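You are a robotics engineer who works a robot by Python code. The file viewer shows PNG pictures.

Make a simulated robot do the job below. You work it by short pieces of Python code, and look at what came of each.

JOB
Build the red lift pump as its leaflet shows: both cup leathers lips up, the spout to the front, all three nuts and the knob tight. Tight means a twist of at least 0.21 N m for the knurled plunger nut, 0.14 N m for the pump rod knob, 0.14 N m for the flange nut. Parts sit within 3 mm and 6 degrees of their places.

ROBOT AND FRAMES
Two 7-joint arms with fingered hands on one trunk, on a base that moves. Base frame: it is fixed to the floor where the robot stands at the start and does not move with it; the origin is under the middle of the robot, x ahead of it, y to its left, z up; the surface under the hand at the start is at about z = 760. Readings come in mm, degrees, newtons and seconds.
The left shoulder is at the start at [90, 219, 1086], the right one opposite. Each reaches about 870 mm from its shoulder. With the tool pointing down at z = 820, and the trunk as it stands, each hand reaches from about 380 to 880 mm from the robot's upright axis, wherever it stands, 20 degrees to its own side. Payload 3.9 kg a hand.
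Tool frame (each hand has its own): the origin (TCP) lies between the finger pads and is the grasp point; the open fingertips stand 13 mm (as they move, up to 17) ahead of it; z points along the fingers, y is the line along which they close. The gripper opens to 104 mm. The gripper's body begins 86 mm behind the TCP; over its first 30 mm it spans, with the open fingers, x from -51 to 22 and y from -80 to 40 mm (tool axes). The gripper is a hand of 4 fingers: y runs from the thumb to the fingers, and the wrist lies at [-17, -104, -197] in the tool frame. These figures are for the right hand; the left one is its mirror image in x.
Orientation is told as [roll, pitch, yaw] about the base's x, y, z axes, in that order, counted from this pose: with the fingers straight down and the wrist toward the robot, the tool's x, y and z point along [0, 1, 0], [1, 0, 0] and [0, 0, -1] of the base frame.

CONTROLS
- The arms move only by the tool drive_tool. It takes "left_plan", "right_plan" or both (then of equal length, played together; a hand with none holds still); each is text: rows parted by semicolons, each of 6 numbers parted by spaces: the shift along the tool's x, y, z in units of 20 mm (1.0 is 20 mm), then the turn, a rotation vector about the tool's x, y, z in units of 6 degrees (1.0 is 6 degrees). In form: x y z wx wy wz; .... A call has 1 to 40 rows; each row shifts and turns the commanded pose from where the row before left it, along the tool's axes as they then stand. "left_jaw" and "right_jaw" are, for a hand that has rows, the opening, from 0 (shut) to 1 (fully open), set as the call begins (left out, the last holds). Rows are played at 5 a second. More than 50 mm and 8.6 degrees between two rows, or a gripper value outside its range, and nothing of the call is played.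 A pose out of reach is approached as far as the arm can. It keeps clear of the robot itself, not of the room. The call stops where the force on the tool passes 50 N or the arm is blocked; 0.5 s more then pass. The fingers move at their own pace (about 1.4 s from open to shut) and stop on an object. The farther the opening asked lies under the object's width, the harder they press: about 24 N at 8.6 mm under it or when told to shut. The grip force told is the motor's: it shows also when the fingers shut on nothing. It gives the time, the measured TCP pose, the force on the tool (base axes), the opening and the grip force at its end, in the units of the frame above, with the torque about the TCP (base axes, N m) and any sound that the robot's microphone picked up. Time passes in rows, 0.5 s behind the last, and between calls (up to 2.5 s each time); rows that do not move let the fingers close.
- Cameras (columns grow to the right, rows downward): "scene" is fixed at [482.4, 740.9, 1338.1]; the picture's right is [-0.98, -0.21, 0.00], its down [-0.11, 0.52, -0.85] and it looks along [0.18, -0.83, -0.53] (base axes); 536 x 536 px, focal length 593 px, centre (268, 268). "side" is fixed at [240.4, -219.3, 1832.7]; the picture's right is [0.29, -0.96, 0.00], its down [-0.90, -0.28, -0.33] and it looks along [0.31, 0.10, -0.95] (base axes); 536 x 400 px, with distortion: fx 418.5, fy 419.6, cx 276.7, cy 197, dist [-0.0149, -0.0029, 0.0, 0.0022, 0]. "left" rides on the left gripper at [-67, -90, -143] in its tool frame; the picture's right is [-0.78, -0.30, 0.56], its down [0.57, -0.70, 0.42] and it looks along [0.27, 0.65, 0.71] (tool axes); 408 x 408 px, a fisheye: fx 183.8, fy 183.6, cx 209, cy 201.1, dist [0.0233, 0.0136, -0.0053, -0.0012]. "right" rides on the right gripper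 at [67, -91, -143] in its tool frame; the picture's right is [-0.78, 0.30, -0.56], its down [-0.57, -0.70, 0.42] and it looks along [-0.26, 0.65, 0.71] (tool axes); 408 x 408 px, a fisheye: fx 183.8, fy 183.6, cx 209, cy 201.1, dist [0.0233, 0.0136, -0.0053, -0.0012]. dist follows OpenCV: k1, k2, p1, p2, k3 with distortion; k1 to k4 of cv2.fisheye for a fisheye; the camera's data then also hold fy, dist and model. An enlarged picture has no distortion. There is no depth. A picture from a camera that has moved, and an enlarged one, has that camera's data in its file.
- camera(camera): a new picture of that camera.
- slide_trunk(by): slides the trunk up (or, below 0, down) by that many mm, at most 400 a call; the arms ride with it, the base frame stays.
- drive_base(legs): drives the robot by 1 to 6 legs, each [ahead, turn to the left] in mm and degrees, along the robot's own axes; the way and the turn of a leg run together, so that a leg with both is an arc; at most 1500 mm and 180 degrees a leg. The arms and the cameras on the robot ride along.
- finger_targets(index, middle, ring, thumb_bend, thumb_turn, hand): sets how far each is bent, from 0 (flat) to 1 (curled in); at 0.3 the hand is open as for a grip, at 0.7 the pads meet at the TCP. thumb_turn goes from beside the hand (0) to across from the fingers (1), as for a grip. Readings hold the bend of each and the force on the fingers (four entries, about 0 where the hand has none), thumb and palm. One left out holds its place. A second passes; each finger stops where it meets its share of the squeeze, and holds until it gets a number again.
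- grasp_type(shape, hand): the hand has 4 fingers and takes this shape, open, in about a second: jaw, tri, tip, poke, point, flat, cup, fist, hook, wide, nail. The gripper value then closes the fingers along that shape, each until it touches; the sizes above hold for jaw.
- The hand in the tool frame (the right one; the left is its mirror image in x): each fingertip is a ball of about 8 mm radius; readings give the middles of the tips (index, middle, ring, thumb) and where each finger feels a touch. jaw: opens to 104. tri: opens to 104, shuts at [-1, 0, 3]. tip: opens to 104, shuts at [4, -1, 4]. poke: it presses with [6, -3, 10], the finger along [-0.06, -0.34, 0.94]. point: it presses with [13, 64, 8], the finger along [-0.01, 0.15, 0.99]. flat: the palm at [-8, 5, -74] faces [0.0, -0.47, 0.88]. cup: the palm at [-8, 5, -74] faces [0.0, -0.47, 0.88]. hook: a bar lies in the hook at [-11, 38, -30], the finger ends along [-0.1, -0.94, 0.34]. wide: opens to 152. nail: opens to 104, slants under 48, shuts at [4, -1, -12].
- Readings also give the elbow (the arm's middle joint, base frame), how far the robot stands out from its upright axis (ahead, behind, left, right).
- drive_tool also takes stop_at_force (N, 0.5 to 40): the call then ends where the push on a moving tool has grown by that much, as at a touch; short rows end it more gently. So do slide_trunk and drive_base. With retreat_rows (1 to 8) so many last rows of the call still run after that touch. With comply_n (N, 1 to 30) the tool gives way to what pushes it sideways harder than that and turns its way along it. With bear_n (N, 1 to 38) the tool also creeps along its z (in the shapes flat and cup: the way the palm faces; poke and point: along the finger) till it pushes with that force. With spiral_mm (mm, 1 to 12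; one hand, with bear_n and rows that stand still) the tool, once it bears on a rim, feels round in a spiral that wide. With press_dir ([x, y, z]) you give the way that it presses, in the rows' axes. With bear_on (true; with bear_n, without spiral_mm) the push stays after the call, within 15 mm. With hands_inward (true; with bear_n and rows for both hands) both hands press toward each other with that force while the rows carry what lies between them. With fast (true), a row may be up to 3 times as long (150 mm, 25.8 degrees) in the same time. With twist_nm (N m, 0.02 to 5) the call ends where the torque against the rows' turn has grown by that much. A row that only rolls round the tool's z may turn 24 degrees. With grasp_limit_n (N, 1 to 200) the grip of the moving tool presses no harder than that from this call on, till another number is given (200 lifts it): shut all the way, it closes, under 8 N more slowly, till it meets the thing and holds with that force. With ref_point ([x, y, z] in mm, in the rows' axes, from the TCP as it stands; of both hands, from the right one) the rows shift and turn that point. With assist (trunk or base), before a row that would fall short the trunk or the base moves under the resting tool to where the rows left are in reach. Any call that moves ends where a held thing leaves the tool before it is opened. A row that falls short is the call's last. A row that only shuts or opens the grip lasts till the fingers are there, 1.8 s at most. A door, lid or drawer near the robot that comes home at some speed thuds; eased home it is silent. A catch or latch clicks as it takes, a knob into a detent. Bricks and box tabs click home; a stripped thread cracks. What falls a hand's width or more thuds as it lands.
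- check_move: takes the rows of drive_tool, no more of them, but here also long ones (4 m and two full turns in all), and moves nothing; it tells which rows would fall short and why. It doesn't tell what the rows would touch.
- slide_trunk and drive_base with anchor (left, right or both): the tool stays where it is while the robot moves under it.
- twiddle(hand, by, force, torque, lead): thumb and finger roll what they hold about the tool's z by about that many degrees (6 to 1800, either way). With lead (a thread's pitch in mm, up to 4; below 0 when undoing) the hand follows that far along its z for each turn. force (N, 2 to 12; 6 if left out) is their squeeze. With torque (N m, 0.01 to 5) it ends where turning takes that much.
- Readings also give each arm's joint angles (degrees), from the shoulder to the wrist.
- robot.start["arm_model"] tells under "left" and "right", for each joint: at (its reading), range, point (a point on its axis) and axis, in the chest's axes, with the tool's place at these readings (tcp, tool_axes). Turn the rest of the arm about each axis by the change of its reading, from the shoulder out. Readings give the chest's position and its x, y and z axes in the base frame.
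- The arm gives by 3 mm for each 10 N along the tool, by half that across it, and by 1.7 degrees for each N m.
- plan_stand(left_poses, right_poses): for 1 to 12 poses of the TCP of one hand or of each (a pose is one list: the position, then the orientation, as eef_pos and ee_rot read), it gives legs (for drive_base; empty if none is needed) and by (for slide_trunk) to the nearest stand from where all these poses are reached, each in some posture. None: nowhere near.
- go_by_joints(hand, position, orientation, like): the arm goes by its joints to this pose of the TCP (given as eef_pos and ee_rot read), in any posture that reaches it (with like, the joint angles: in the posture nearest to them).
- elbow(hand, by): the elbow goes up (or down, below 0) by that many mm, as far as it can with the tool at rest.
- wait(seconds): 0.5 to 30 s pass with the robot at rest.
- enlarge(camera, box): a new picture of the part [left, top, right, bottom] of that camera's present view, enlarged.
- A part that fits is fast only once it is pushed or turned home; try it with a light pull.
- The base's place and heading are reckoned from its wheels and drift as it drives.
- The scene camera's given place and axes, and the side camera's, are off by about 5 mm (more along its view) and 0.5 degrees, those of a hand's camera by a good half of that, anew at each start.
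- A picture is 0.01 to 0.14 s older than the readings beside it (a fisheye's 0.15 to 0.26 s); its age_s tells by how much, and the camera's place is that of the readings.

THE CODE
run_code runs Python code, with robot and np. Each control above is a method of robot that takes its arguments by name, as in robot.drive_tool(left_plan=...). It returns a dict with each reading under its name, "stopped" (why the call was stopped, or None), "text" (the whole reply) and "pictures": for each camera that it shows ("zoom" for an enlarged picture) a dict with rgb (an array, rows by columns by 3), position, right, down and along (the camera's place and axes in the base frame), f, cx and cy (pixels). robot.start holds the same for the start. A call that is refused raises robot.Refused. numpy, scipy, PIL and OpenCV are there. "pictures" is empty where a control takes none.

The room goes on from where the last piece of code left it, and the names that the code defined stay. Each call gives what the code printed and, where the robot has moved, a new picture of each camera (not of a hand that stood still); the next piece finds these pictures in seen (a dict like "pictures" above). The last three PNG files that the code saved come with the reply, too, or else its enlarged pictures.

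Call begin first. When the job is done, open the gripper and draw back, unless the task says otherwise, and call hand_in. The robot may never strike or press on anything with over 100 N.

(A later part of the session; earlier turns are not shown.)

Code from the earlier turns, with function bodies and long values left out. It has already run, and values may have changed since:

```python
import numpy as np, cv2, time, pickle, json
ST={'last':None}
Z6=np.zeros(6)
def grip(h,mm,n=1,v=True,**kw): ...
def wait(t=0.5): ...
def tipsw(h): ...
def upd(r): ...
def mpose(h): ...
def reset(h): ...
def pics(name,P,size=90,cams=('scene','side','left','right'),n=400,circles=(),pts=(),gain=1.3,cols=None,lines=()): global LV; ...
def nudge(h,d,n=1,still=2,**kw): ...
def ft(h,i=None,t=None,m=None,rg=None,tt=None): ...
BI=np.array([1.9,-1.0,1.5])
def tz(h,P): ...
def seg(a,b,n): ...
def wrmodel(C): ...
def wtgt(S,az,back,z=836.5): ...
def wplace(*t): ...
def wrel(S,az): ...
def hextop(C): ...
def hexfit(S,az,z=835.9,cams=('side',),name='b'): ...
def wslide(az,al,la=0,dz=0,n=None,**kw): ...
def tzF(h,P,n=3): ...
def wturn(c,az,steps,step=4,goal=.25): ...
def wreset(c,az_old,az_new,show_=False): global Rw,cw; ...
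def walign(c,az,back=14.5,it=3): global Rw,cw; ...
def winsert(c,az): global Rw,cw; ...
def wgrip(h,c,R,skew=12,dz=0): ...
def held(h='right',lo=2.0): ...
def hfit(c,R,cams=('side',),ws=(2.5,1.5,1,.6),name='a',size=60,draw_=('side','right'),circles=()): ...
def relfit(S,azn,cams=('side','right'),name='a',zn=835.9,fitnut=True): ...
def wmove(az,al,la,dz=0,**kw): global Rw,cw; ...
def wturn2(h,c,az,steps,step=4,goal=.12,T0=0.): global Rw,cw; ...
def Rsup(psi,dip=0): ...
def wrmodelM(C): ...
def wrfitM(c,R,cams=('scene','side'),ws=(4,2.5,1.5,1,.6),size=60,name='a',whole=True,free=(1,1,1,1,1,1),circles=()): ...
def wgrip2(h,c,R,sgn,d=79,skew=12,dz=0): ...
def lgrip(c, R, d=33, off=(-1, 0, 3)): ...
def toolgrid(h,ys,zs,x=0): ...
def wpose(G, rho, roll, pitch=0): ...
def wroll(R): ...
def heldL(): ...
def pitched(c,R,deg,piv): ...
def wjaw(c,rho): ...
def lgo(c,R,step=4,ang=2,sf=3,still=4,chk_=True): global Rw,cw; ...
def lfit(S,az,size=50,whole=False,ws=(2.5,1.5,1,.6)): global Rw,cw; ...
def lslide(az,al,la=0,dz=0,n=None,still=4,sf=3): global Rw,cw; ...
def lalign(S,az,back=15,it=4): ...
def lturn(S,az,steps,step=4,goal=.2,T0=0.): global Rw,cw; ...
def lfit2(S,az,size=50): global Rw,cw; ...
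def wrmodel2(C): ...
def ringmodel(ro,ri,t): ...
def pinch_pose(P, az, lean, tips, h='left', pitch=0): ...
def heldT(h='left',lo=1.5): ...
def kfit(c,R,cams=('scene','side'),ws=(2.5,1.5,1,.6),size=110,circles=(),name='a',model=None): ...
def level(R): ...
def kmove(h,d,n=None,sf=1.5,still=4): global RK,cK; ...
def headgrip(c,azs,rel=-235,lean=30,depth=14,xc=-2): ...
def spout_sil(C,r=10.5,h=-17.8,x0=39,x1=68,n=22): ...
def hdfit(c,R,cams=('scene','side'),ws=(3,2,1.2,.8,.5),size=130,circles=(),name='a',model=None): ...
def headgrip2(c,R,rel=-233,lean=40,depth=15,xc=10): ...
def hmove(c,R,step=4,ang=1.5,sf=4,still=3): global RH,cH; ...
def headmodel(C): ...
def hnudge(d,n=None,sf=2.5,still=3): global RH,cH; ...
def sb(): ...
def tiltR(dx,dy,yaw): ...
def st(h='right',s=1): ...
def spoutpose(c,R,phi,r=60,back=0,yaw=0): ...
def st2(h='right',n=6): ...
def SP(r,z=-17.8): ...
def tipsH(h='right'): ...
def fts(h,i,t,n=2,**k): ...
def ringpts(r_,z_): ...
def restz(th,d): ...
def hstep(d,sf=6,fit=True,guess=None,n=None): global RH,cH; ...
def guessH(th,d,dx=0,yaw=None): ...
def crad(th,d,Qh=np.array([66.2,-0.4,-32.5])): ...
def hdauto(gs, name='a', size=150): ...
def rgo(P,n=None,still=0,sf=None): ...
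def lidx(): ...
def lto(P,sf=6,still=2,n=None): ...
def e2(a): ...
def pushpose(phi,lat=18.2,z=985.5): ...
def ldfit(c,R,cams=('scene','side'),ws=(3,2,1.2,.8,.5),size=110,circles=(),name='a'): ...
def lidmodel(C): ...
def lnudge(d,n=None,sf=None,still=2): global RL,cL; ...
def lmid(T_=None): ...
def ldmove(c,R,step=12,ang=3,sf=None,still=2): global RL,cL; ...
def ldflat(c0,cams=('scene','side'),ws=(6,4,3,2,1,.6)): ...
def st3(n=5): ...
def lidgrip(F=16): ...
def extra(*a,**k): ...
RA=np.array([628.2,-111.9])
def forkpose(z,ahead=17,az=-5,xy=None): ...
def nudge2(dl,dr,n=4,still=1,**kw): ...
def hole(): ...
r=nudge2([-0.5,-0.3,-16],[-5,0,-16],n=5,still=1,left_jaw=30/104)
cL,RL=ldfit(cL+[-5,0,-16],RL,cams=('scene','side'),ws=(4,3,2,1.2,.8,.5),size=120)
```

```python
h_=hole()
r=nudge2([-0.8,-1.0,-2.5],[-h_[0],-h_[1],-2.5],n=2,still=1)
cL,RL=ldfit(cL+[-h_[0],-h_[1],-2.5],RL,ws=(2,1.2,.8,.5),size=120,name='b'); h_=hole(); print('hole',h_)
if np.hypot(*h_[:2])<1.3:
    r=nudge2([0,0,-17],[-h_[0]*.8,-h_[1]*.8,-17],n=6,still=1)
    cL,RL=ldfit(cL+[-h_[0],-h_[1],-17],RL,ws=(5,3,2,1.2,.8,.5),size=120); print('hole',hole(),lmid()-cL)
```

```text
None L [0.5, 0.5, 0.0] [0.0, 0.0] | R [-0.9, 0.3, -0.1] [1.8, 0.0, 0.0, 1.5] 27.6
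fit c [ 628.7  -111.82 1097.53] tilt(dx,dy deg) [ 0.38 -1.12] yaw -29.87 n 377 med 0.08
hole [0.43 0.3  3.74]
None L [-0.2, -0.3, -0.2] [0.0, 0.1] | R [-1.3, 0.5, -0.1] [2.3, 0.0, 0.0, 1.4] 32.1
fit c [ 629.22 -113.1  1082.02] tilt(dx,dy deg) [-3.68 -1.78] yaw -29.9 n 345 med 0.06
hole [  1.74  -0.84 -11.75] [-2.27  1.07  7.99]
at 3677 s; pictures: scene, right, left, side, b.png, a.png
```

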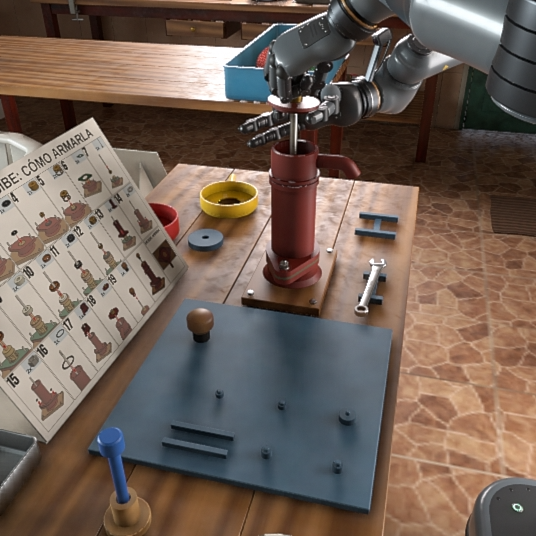

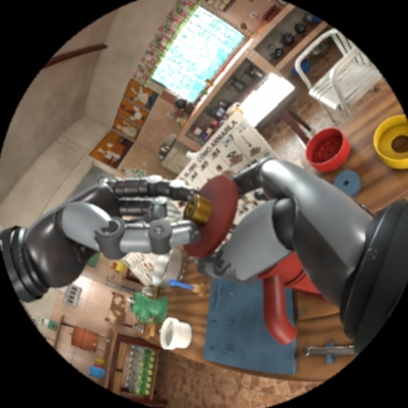

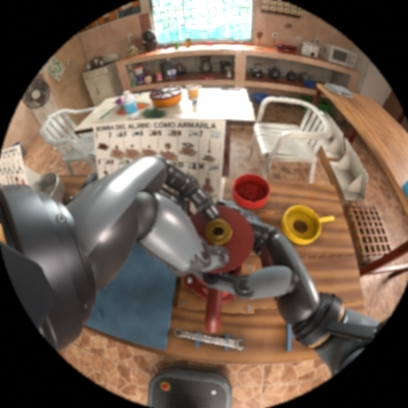

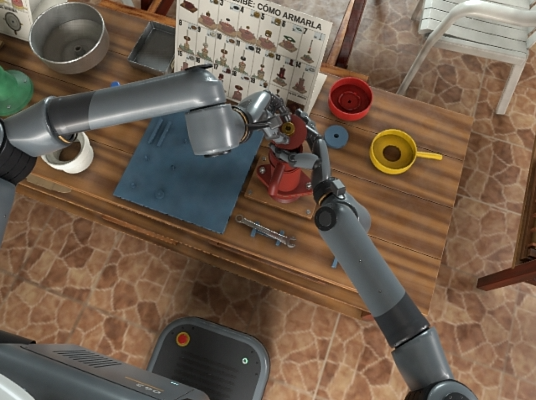

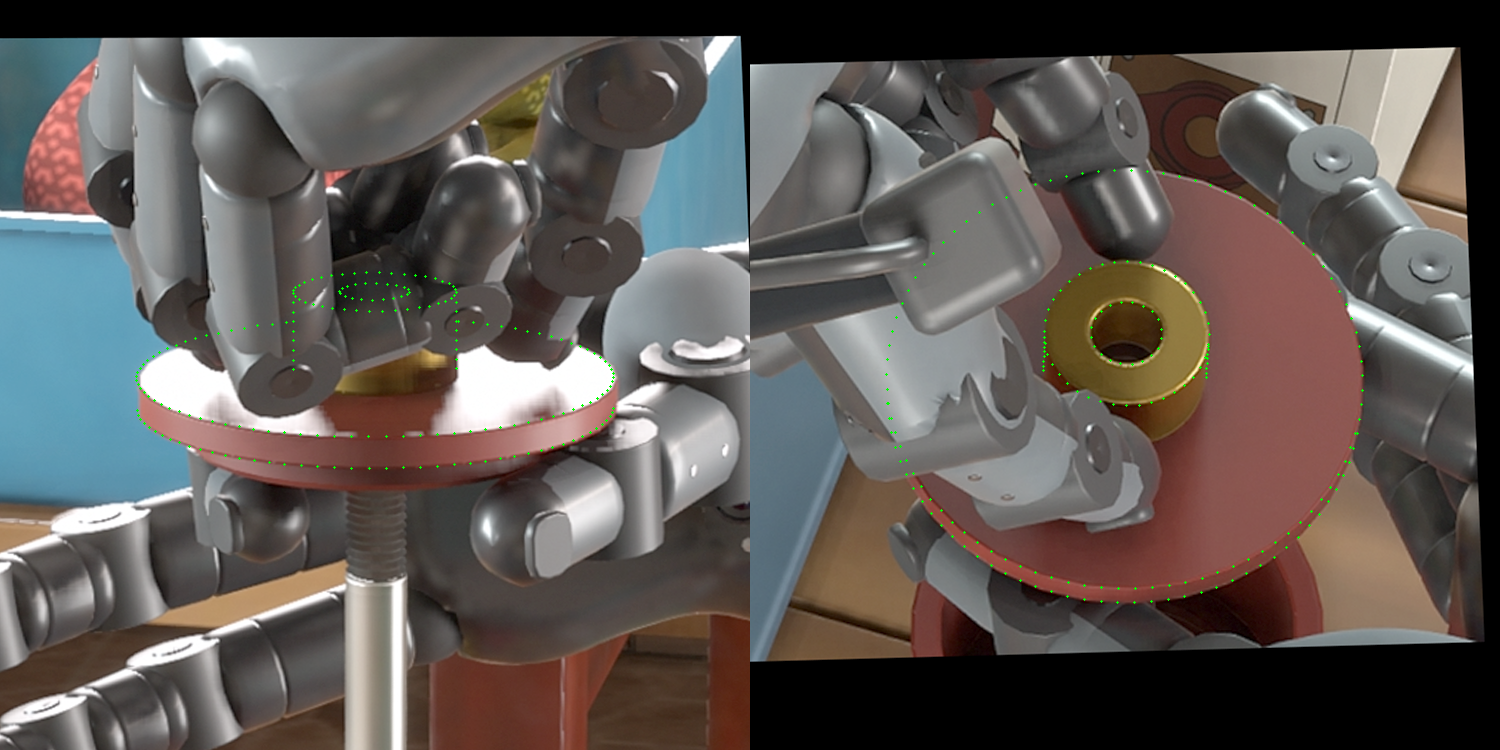

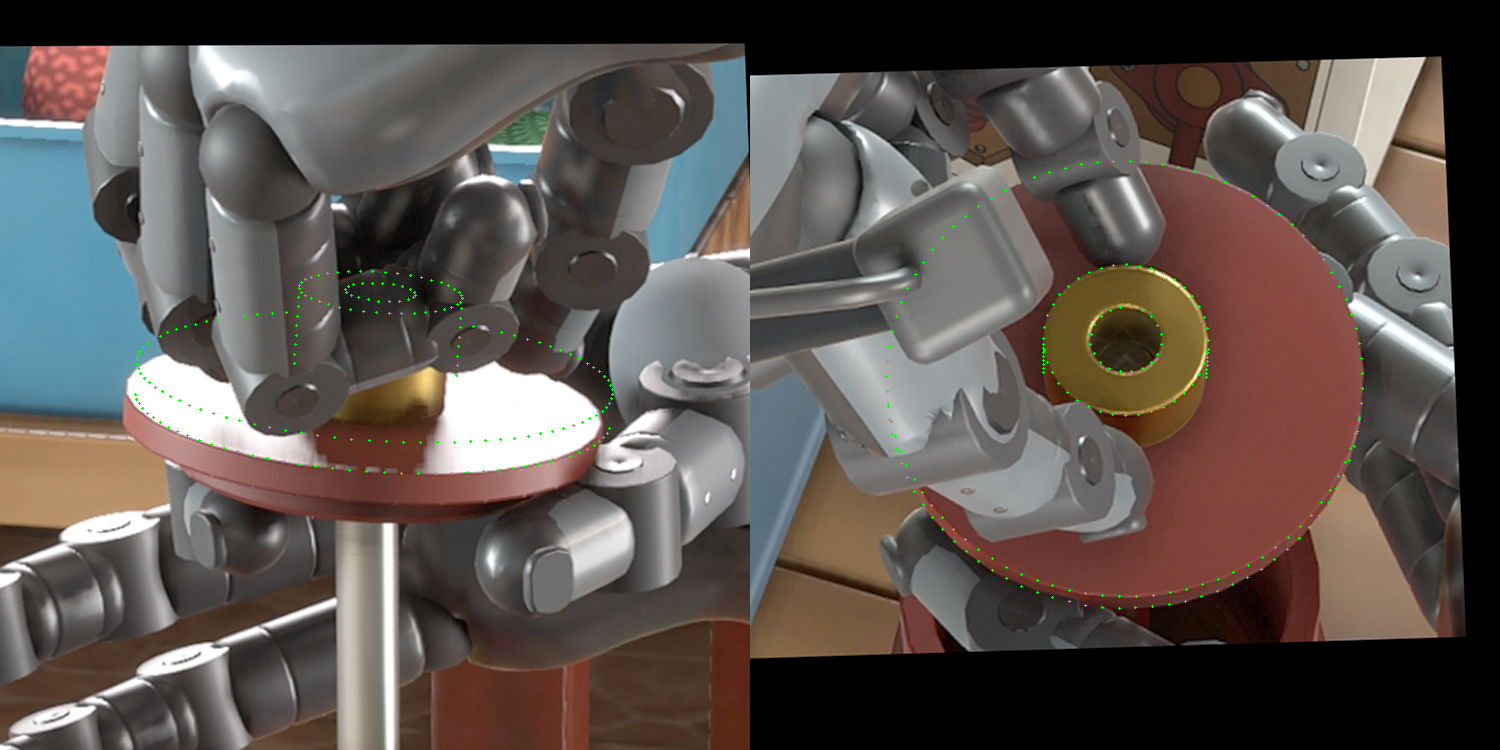

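```python
import inspect
st3(2)
print(tipsw('left').round(1)+BI); print(tipsw('right').round(1)+BI)
pics('a',[628,-112,1050],size=170,n=600,cols=2)
```

```text
L [-0.27, -0.19, -0.19] [-0.4, -0.7, -0.2] [0.0, 0.0] [624.3, -105.5, 1089.1] | R [-1.4, -0.1, 1.2] [2.3, 0.0, 0.1, 1.5] 30.8
L [0.06, 0.45, -0.08] [0.2, 0.1, 0.5] [0.1, 0.0] [624.4, -105.4, 1089.1] | R [0.9, 0.4, 0.0] [2.0, 0.1, 0.0, 1.3] 30.5
[[ 649.1 -107.2 1090.1]
 [ 614.3  -74.5 1124.4]
 [ 602.1  -58.1 1121.9]
 [ 603.7 -116.5 1090.7]]
[[ 646.4  -96.9 1060.9]
 [ 707.7 -115.2 1028.3]
 [ 695.8 -120.5 1003.7]
 [ 600.9  -92.1 1060.1]]
at 3679 s; pictures: scene, side, a.png
```

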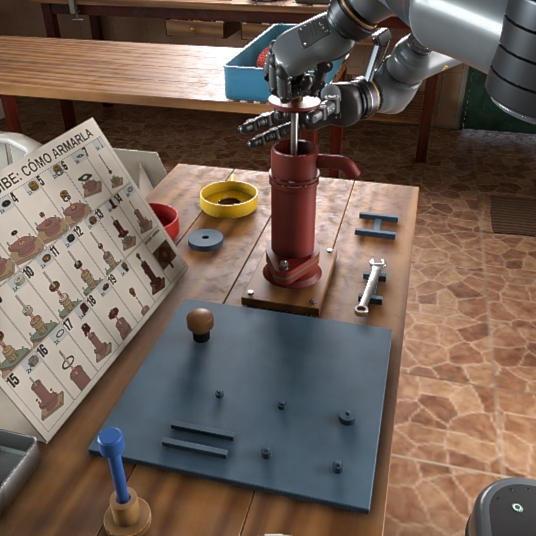

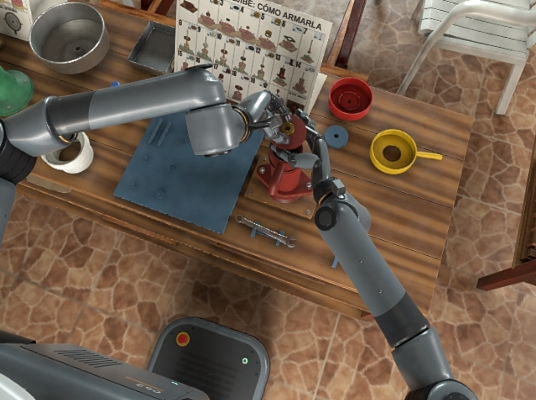

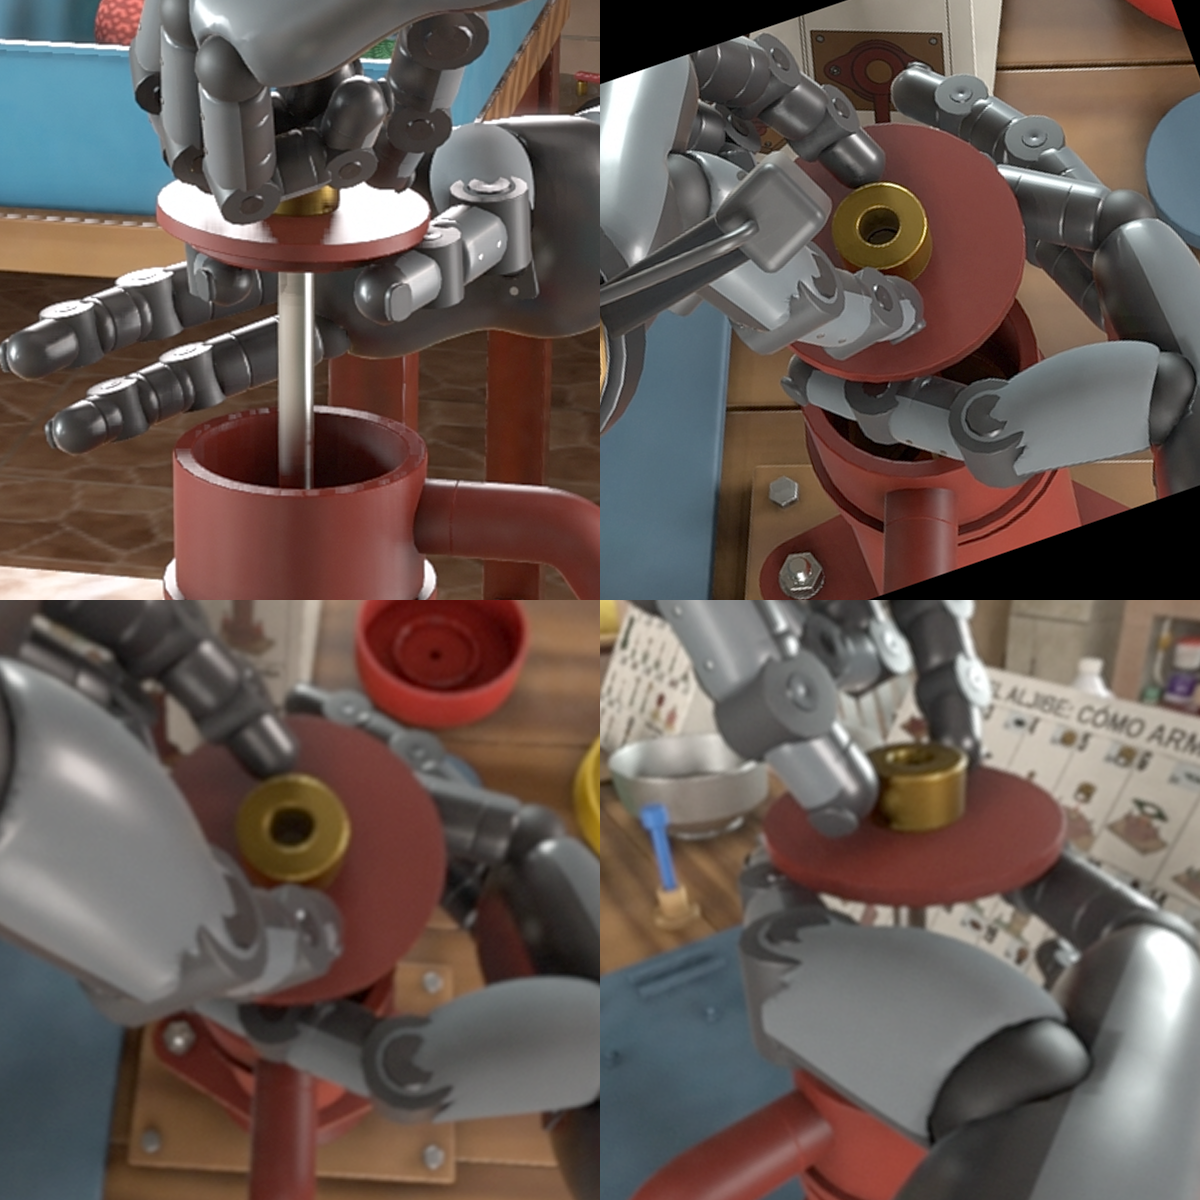

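```python
r=nudge2([0,0,-6],[0,0,-12],n=6,still=2)
st3(2)
pics('a',[628,-112,1040],size=170,n=600,cols=2)
```

```text
None L [-0.2, 0.0, -0.1] [0.0, 0.0] | R [-0.9, -0.5, 0.1] [2.0, 0.0, 0.0, 1.3] 29.8
L [0.08, -0.48, 0.43] [0.2, -0.4, -0.6] [0.0, 0.0] [624.5, -104.4, 1083.1] | R [-0.8, -1.3, -0.6] [2.1, 0.1, 0.0, 1.4] 29.8
L [0.19, -0.29, -0.05] [0.1, -0.2, 0.1] [0.0, 0.0] [624.5, -104.4, 1083.2] | R [-1.0, -0.1, -0.5] [2.1, 0.0, 0.0, 1.5] 29.8
at 3681 s; pictures: scene, right, left, side, a.png
```

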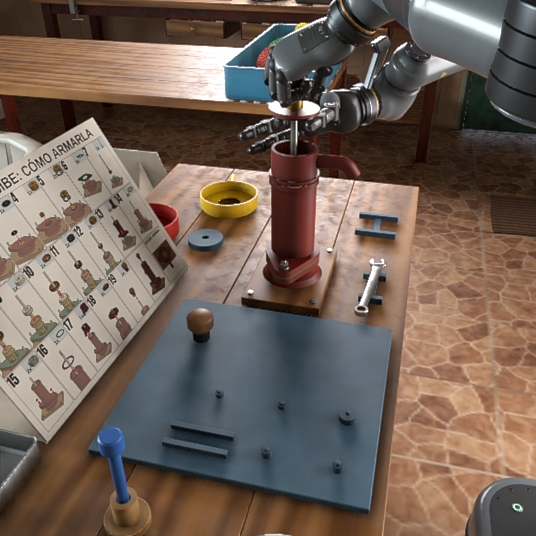

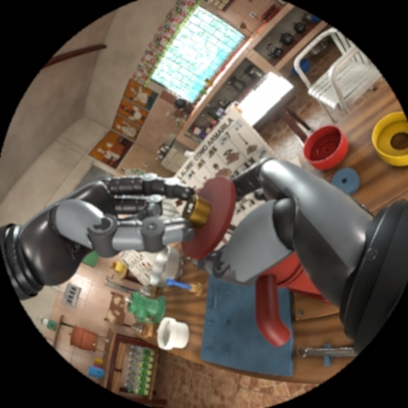

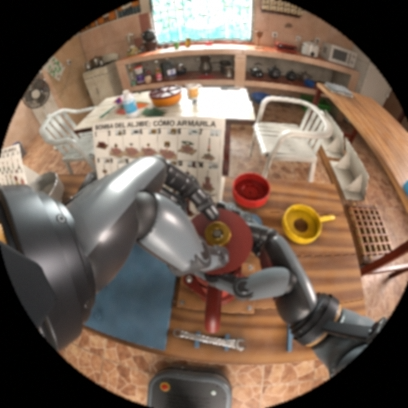

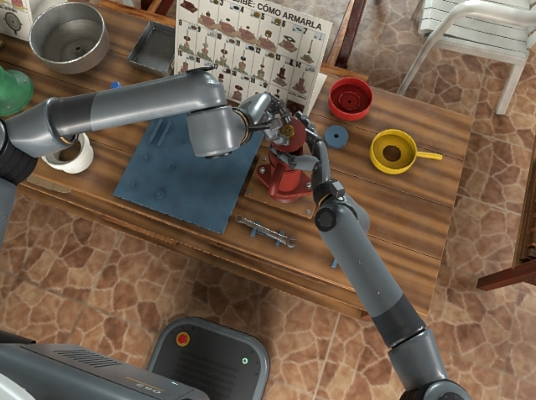

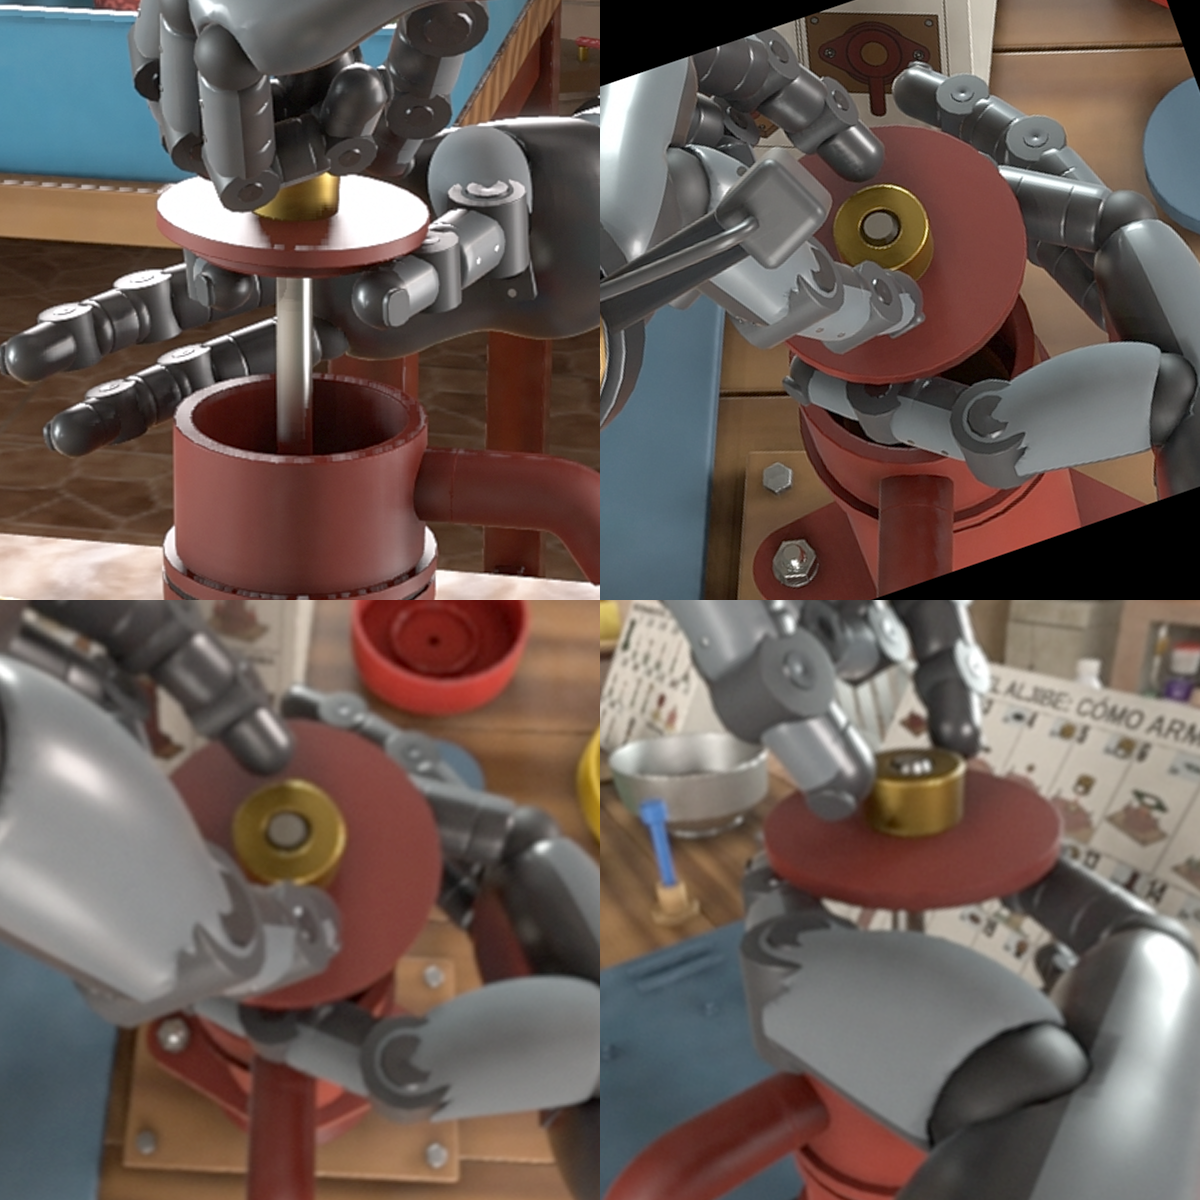

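```python
r=nudge2([0,0,25],[0,0,-9],n=6,still=1)
r=nudge('right',[0,0,-9],n=4,still=2,stop_at_force=8); print(r['stopped'])
st3(2); print(tipsw('right').round(1)+BI)
pics('a',[628,-112,1020],size=170,n=600,cols=2)
```

```text
None L [-0.4, 0.6, -0.9] [0.0, 0.0] | R [0.6, -1.2, 0.9] [2.1, 0.0, 0.1, 1.4] 29.8
None
L [-0.29, -0.02, 0.49] [0.4, 0.3, 0.1] [0.0, 0.1] [625.2, -105.7, 1107.6] | R [0.0, 0.9, -0.2] [2.1, 0.1, 0.0, 1.6] 29.8
L [-0.12, -0.55, 0.11] [0.4, -0.1, 0.1] [0.0, 0.1] [625.2, -105.7, 1107.6] | R [-1.5, -0.1, 0.5] [2.0, 0.0, 0.0, 1.6] 29.8
[[ 647.   -96.3 1030.5]
 [ 708.7 -115.1  998.5]
 [ 696.8 -120.4  974. ]
 [ 601.9  -92.1 1030.4]]
at 3685 s; pictures: scene, right, left, side, a.png
```

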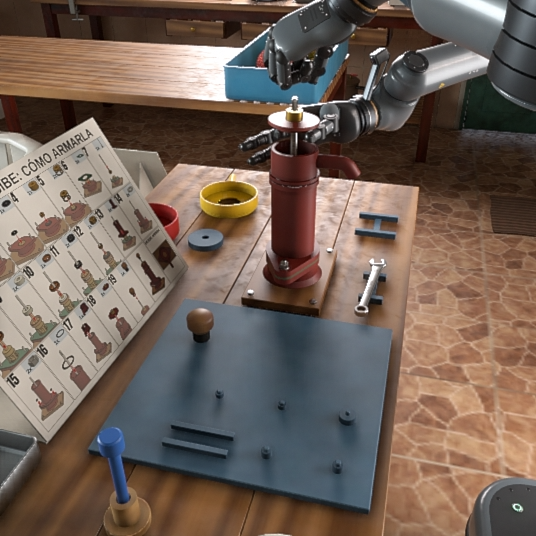

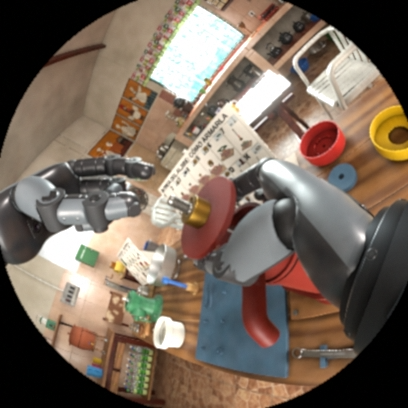

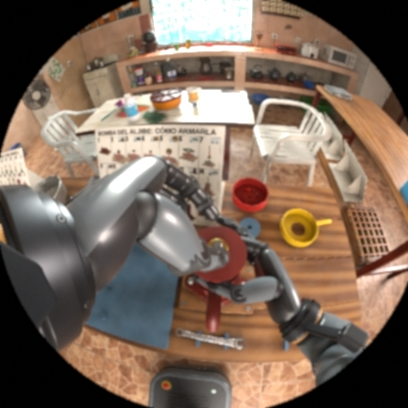

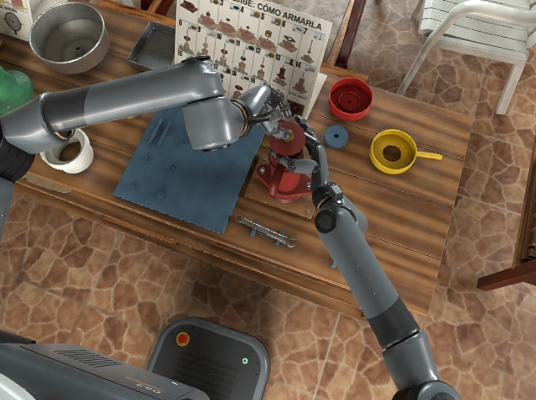

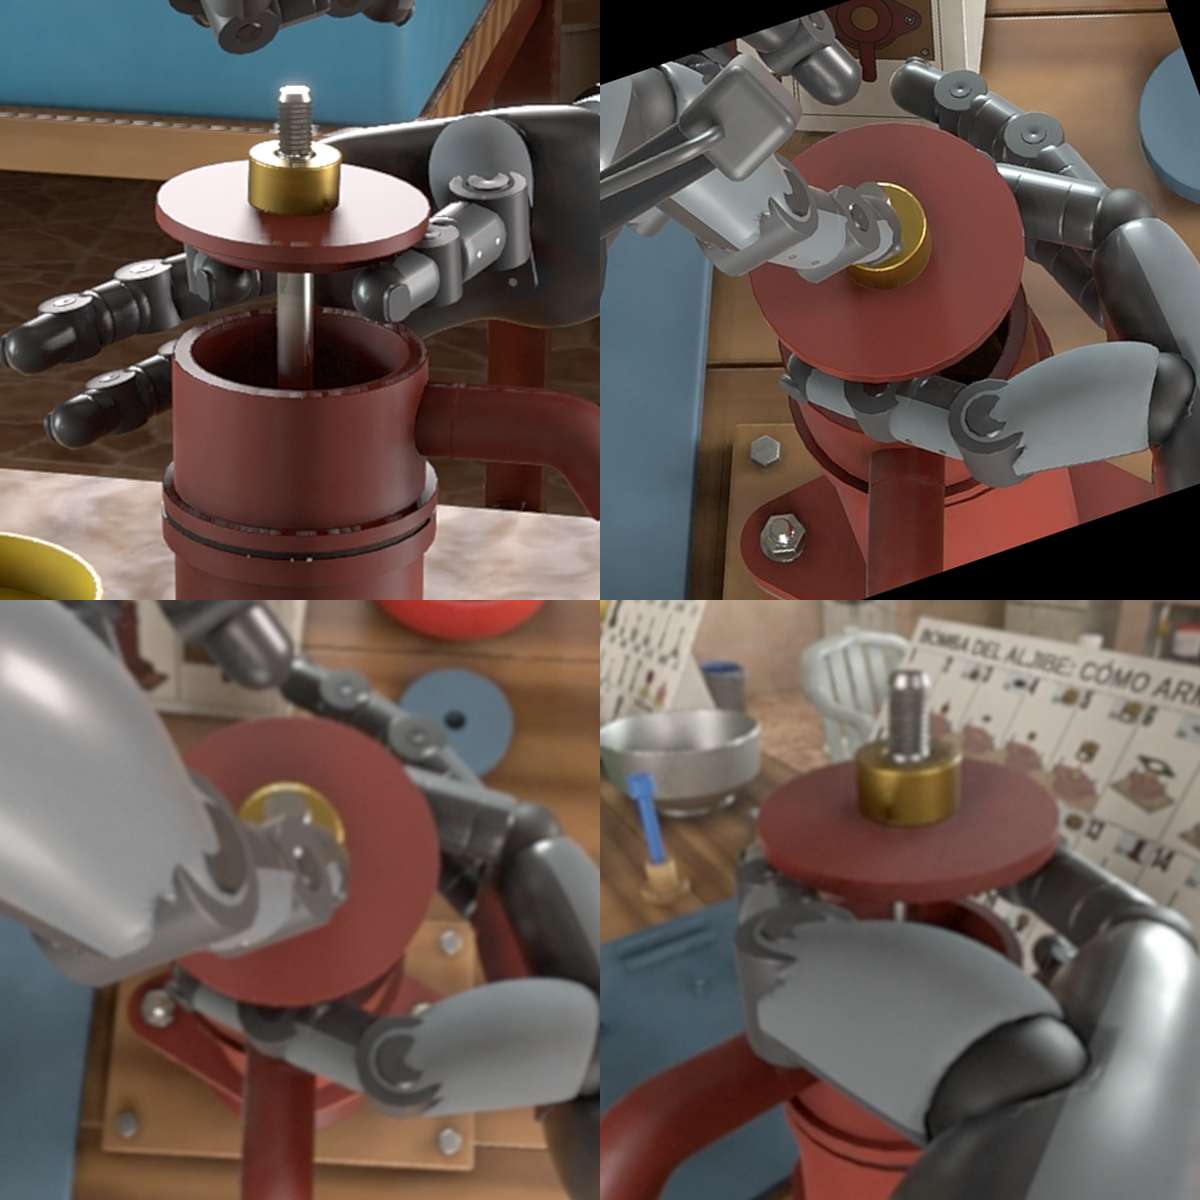

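```python
r=nudge('right',[0,0,-11],n=6,still=2,stop_at_force=5); print(r['stopped'])
st3(2); print(tipsw('right').round(1)+BI)
pics('a',[628,-112,1015],size=150,n=600,cols=2)
```

```text
None
L [-0.38, 0.4, -0.19] [0.0, 0.8, -0.2] [0.1, 0.0] [625.2, -105.8, 1107.6] | R [-1.0, 0.1, -0.4] [2.1, 0.0, 0.0, 1.5] 30.0
L [-0.38, 0.05, 0.15] [-0.6, -1.3, 0.8] [0.0, 0.0] [625.2, -105.7, 1107.6] | R [-1.1, -0.2, -0.6] [2.1, 0.1, 0.0, 1.6] 30.0
[[ 646.7  -96.  1019. ]
 [ 708.3 -114.8  987. ]
 [ 696.5 -120.1  962.4]
 [ 601.6  -91.7 1018.8]]
at 3688 s; pictures: scene, right, side, a.png
```

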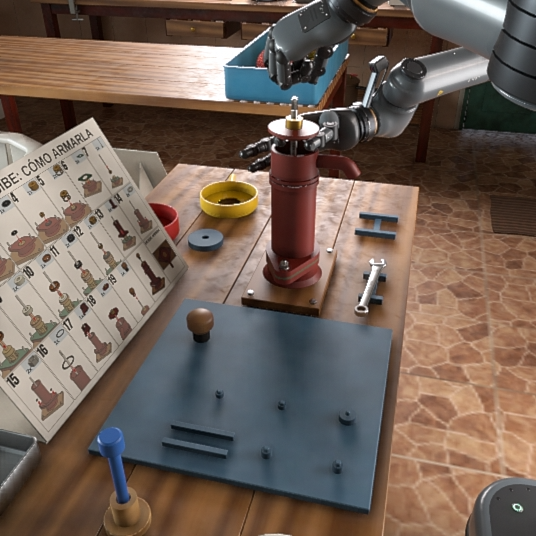

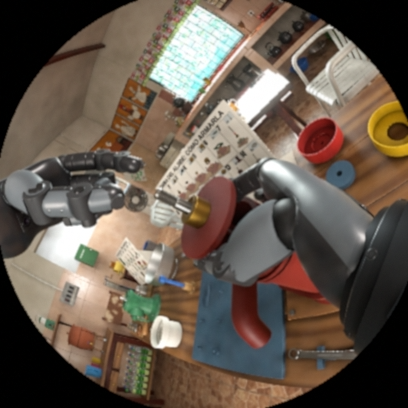

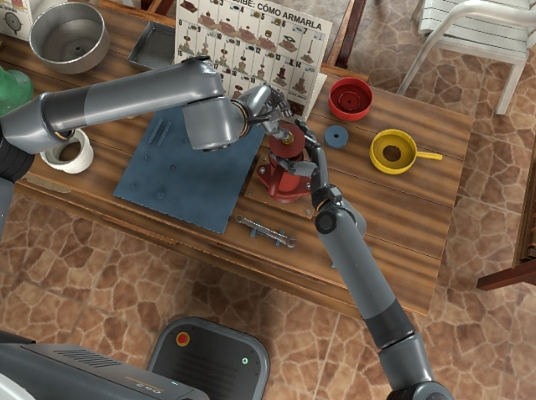

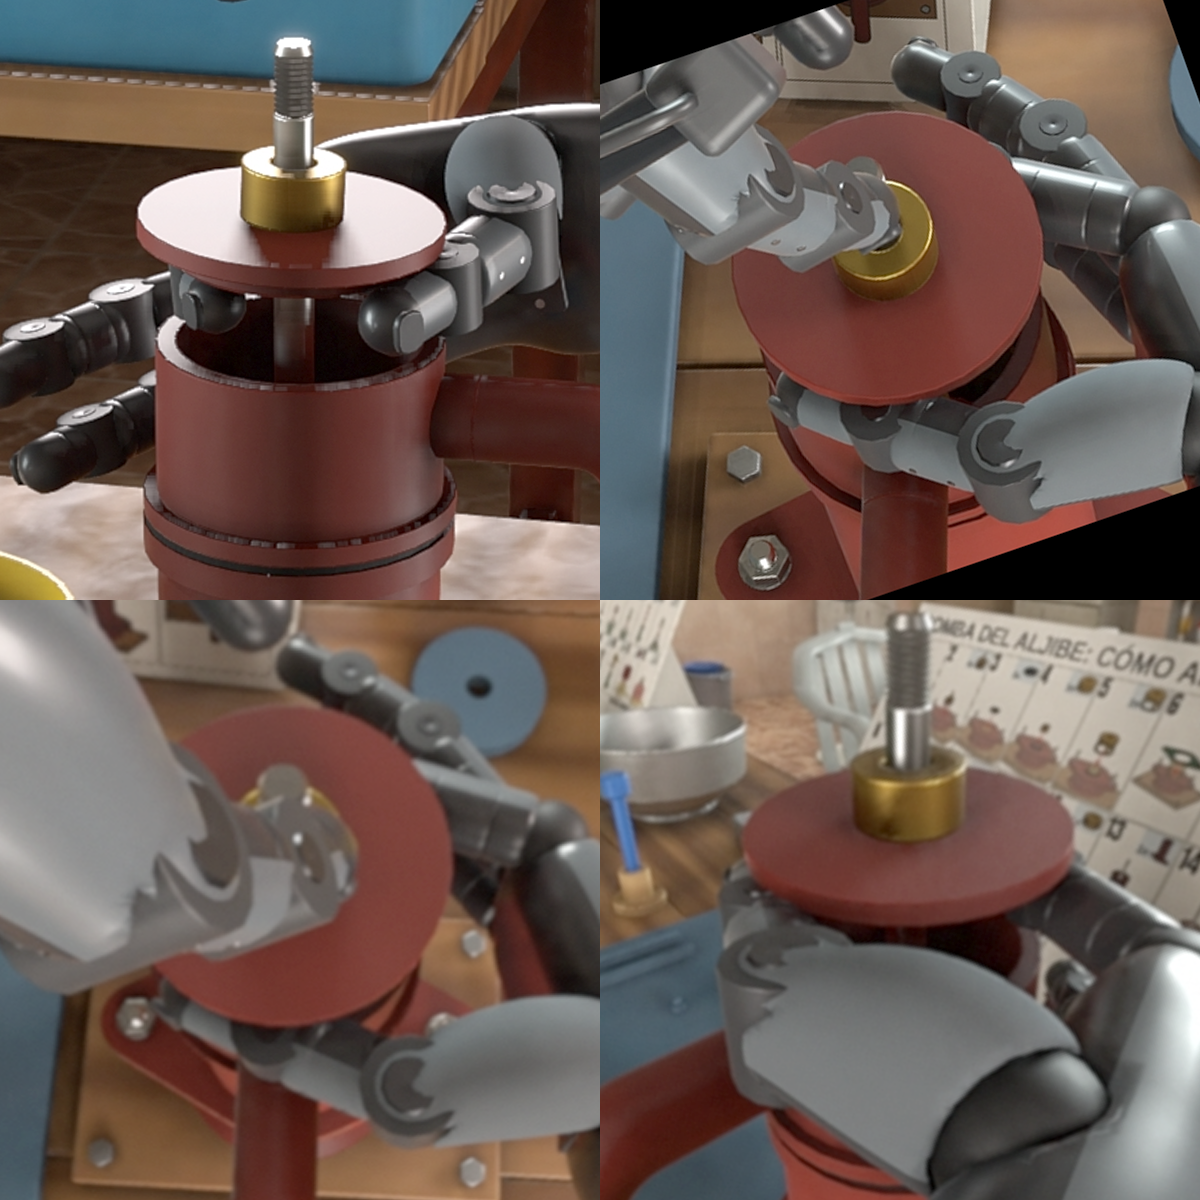

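```python
r=nudge('right',[2,-3,-2],n=3,still=1,stop_at_force=5); print(r['stopped'])
for b in (0.55,0.51):
    fts('right',b,b+0.01,n=1); T=tipsw('right')+BI; print((T[[0,3]]).round(1), np.linalg.norm(T[[0,3],:2]-RA,axis=1).round(1))
pics('a',[628,-112,1015],size=150,n=600,cols=2)
```

```text
None
ft 0.55 0.56 tips [[8.2, 20.1, 3.7], [-0.4, -17.2, 1.7]] gap 38.3 bend [0.6, 0.1, 0.1, 0.6, 1.0] w 23.7 ff [1.9, 0.1, 0.1, 0.0, 2.5, 0.0] F [-0.9, 0.7, -0.3]
F [-0.31, 0.55, 0.08] [-0.3, 0.9, 0.3] T [0.03, 0.03, 0.01] w 31.7 ff [1.4, 0.1, 0.1, 0.1, 1.7, 0.0] p [622.6, -97.7, 1011.8]
[[ 650.6  -98.1 1016.8]
 [ 603.9  -97.1 1020.7]] [26.3 28.4]
ft 0.51 0.52 tips [[10.3, 36.9, 4.6], [0.0, -25.1, 0.1]] gap 63.0 bend [0.48, 0.1, 0.1, 0.5, 1.0] w 47.7 ff [4.4, 0.1, 0.0, 0.1, 4.6, 0.1] F [-1.2, 0.6, -0.1]
F [-0.17, 0.22, -0.11] [-0.4, 0.2, -0.3] T [0.1, -0.04, 0.02] w 32.3 ff [2.8, 0.1, 0.2, 0.1, 4.5, 0.0] p [621.6, -98.4, 1011.2]
[[ 660.5  -99.9 1016.6]
 [ 612.3  -98.8 1016.8]] [34.4 20.6]
at 3693 s; pictures: scene, right, side, a.png
```

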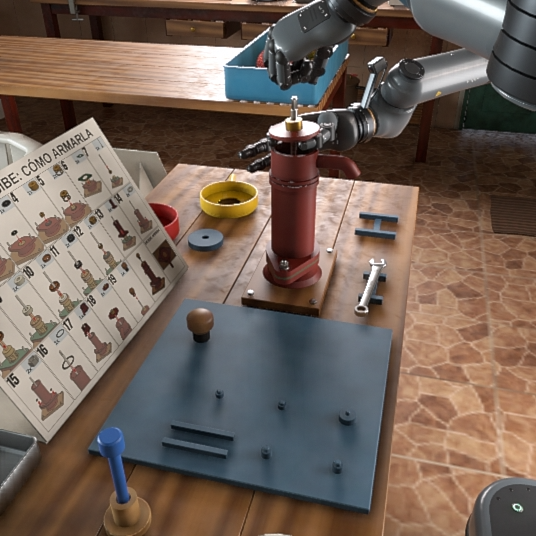

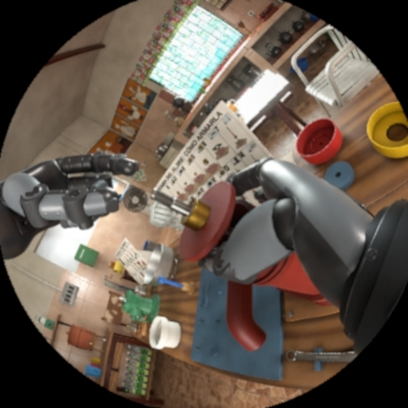

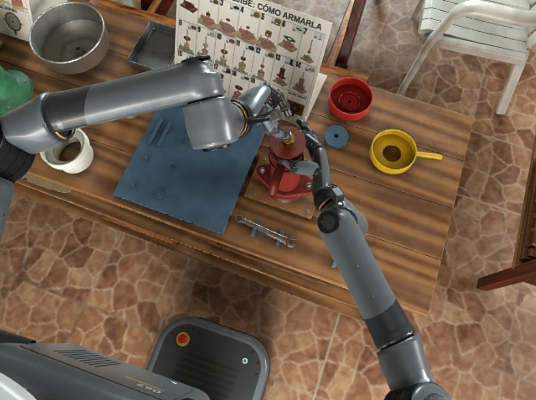

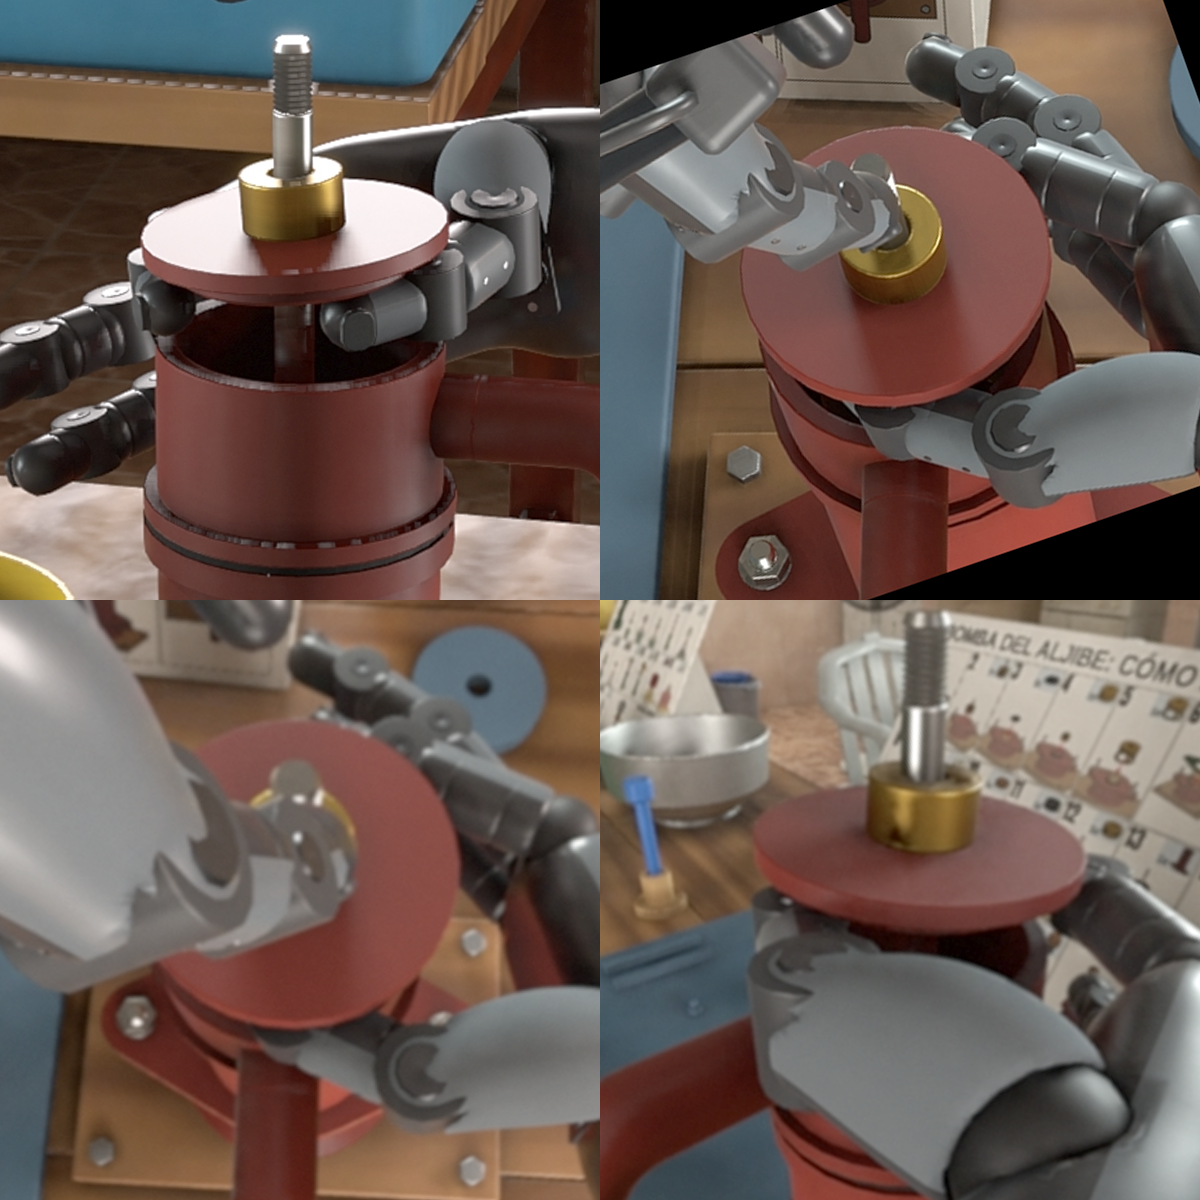

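```python
for k in range(3):
    r=wait(.5); print(r['right_bend'],r['right_fingertips'],r['right_finger forces'],r.get('right_touch'),r['right_mean force'],r['right_torque'])
```

```text
[0.49, 0.1, 0.1, 0.61, 1.0] [[10.2, 35.1, 4.2], [-10.9, 92.0, -6.8], [-37.1, 85.8, -13.5], [1.3, -12.0, -0.8]] [2.5, 0.1, 0.1, 0.1, 4.7, 0.0] [[15.7, 35.2, -10.9], None, None, [8.1, -23.2, -18.4]] [0.03, 0.36, 0.12] [0.1, 0.0, 0.02]
[0.49, 0.1, 0.1, 0.6, 1.0] [[10.2, 35.1, 4.2], [-10.9, 92.0, -6.8], [-37.1, 85.8, -13.5], [1.3, -12.0, -0.8]] [2.7, 0.0, 0.0, 0.1, 4.6, 0.1] [[14.2, 35.1, -10.8], None, None, [8.8, -22.1, -19.1]] [-0.09, 0.17, -0.39] [0.07, -0.08, 0.01]
[0.49, 0.1, 0.1, 0.61, 1.0] [[9.8, 34.1, 4.9], [-10.9, 92.0, -6.8], [-37.1, 85.8, -13.5], [2.0, -11.7, -0.5]] [2.7, 0.1, 0.0, 0.0, 4.5, 0.1] [[14.4, 34.4, -11.3], None, None, [7.8, -22.8, -18.6]] [0.13, 0.25, 0.18] [0.07, -0.03, -0.02]
at 3694 s; pictures: scene, side
```

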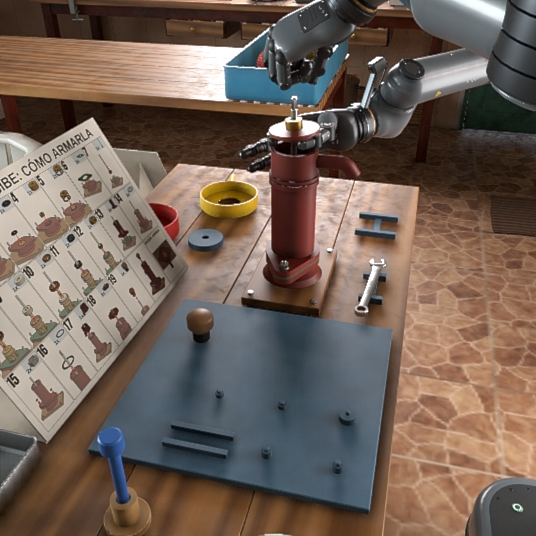

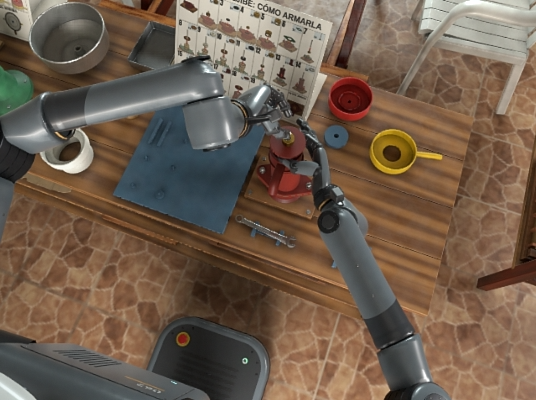

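```python
r=ft('right',t=0.50)
for k in range(3):
    print(r['right_bend'],[r['right_fingertips'][j] for j in (0,3)],r['right_finger forces'],r.get('right_touch'),r['right_contact_force'],r['right_torque']); r=wait(.5)
T=tipsw('right')+BI; print((T[[0,3]]).round(1), np.linalg.norm(T[[0,3],:2]-RA,axis=1).round(1))
pics('a',[628,-112,1015],size=150,n=600,cols=2)
```

```text
[0.47, 0.1, 0.1, 0.58, 1.0] [[10.1, 38.1, 3.9], [-1.8, -17.3, -0.5]] [1.8, 0.0, 0.0, 0.1, 2.4, 0.0] [[15.8, 37.5, -17.0], None, None, [4.9, -19.0, -6.9]] [-0.1, -0.2, 0.0] [0.03, 0.02, 0.0]
[0.48, 0.1, 0.1, 0.62, 1.0] [[10.3, 36.5, 4.9], [1.5, -3.8, -4.5]] [1.3, 0.0, 0.0, 0.0, 2.5, 0.0] [[15.1, 34.7, -14.8], None, None, [8.2, -20.5, -22.0]] [-0.7, 1.1, 0.7] [0.04, -0.04, 0.01]
[0.48, 0.1, 0.1, 0.61, 1.0] [[10.3, 36.5, 4.9], [1.5, -3.8, -4.5]] [1.4, 0.1, 0.0, 0.1, 2.7, 0.1] [[15.9, 34.6, -15.4], None, None, [8.0, -20.0, -23.5]] [-0.4, 0.8, -0.2] [0.07, -0.06, 0.0]
[[ 661.9  -99.4 1016.4]
 [ 619.8 -103.5 1015.5]] [36.  11.9]
at 3697 s; pictures: scene, right, side, a.png
```

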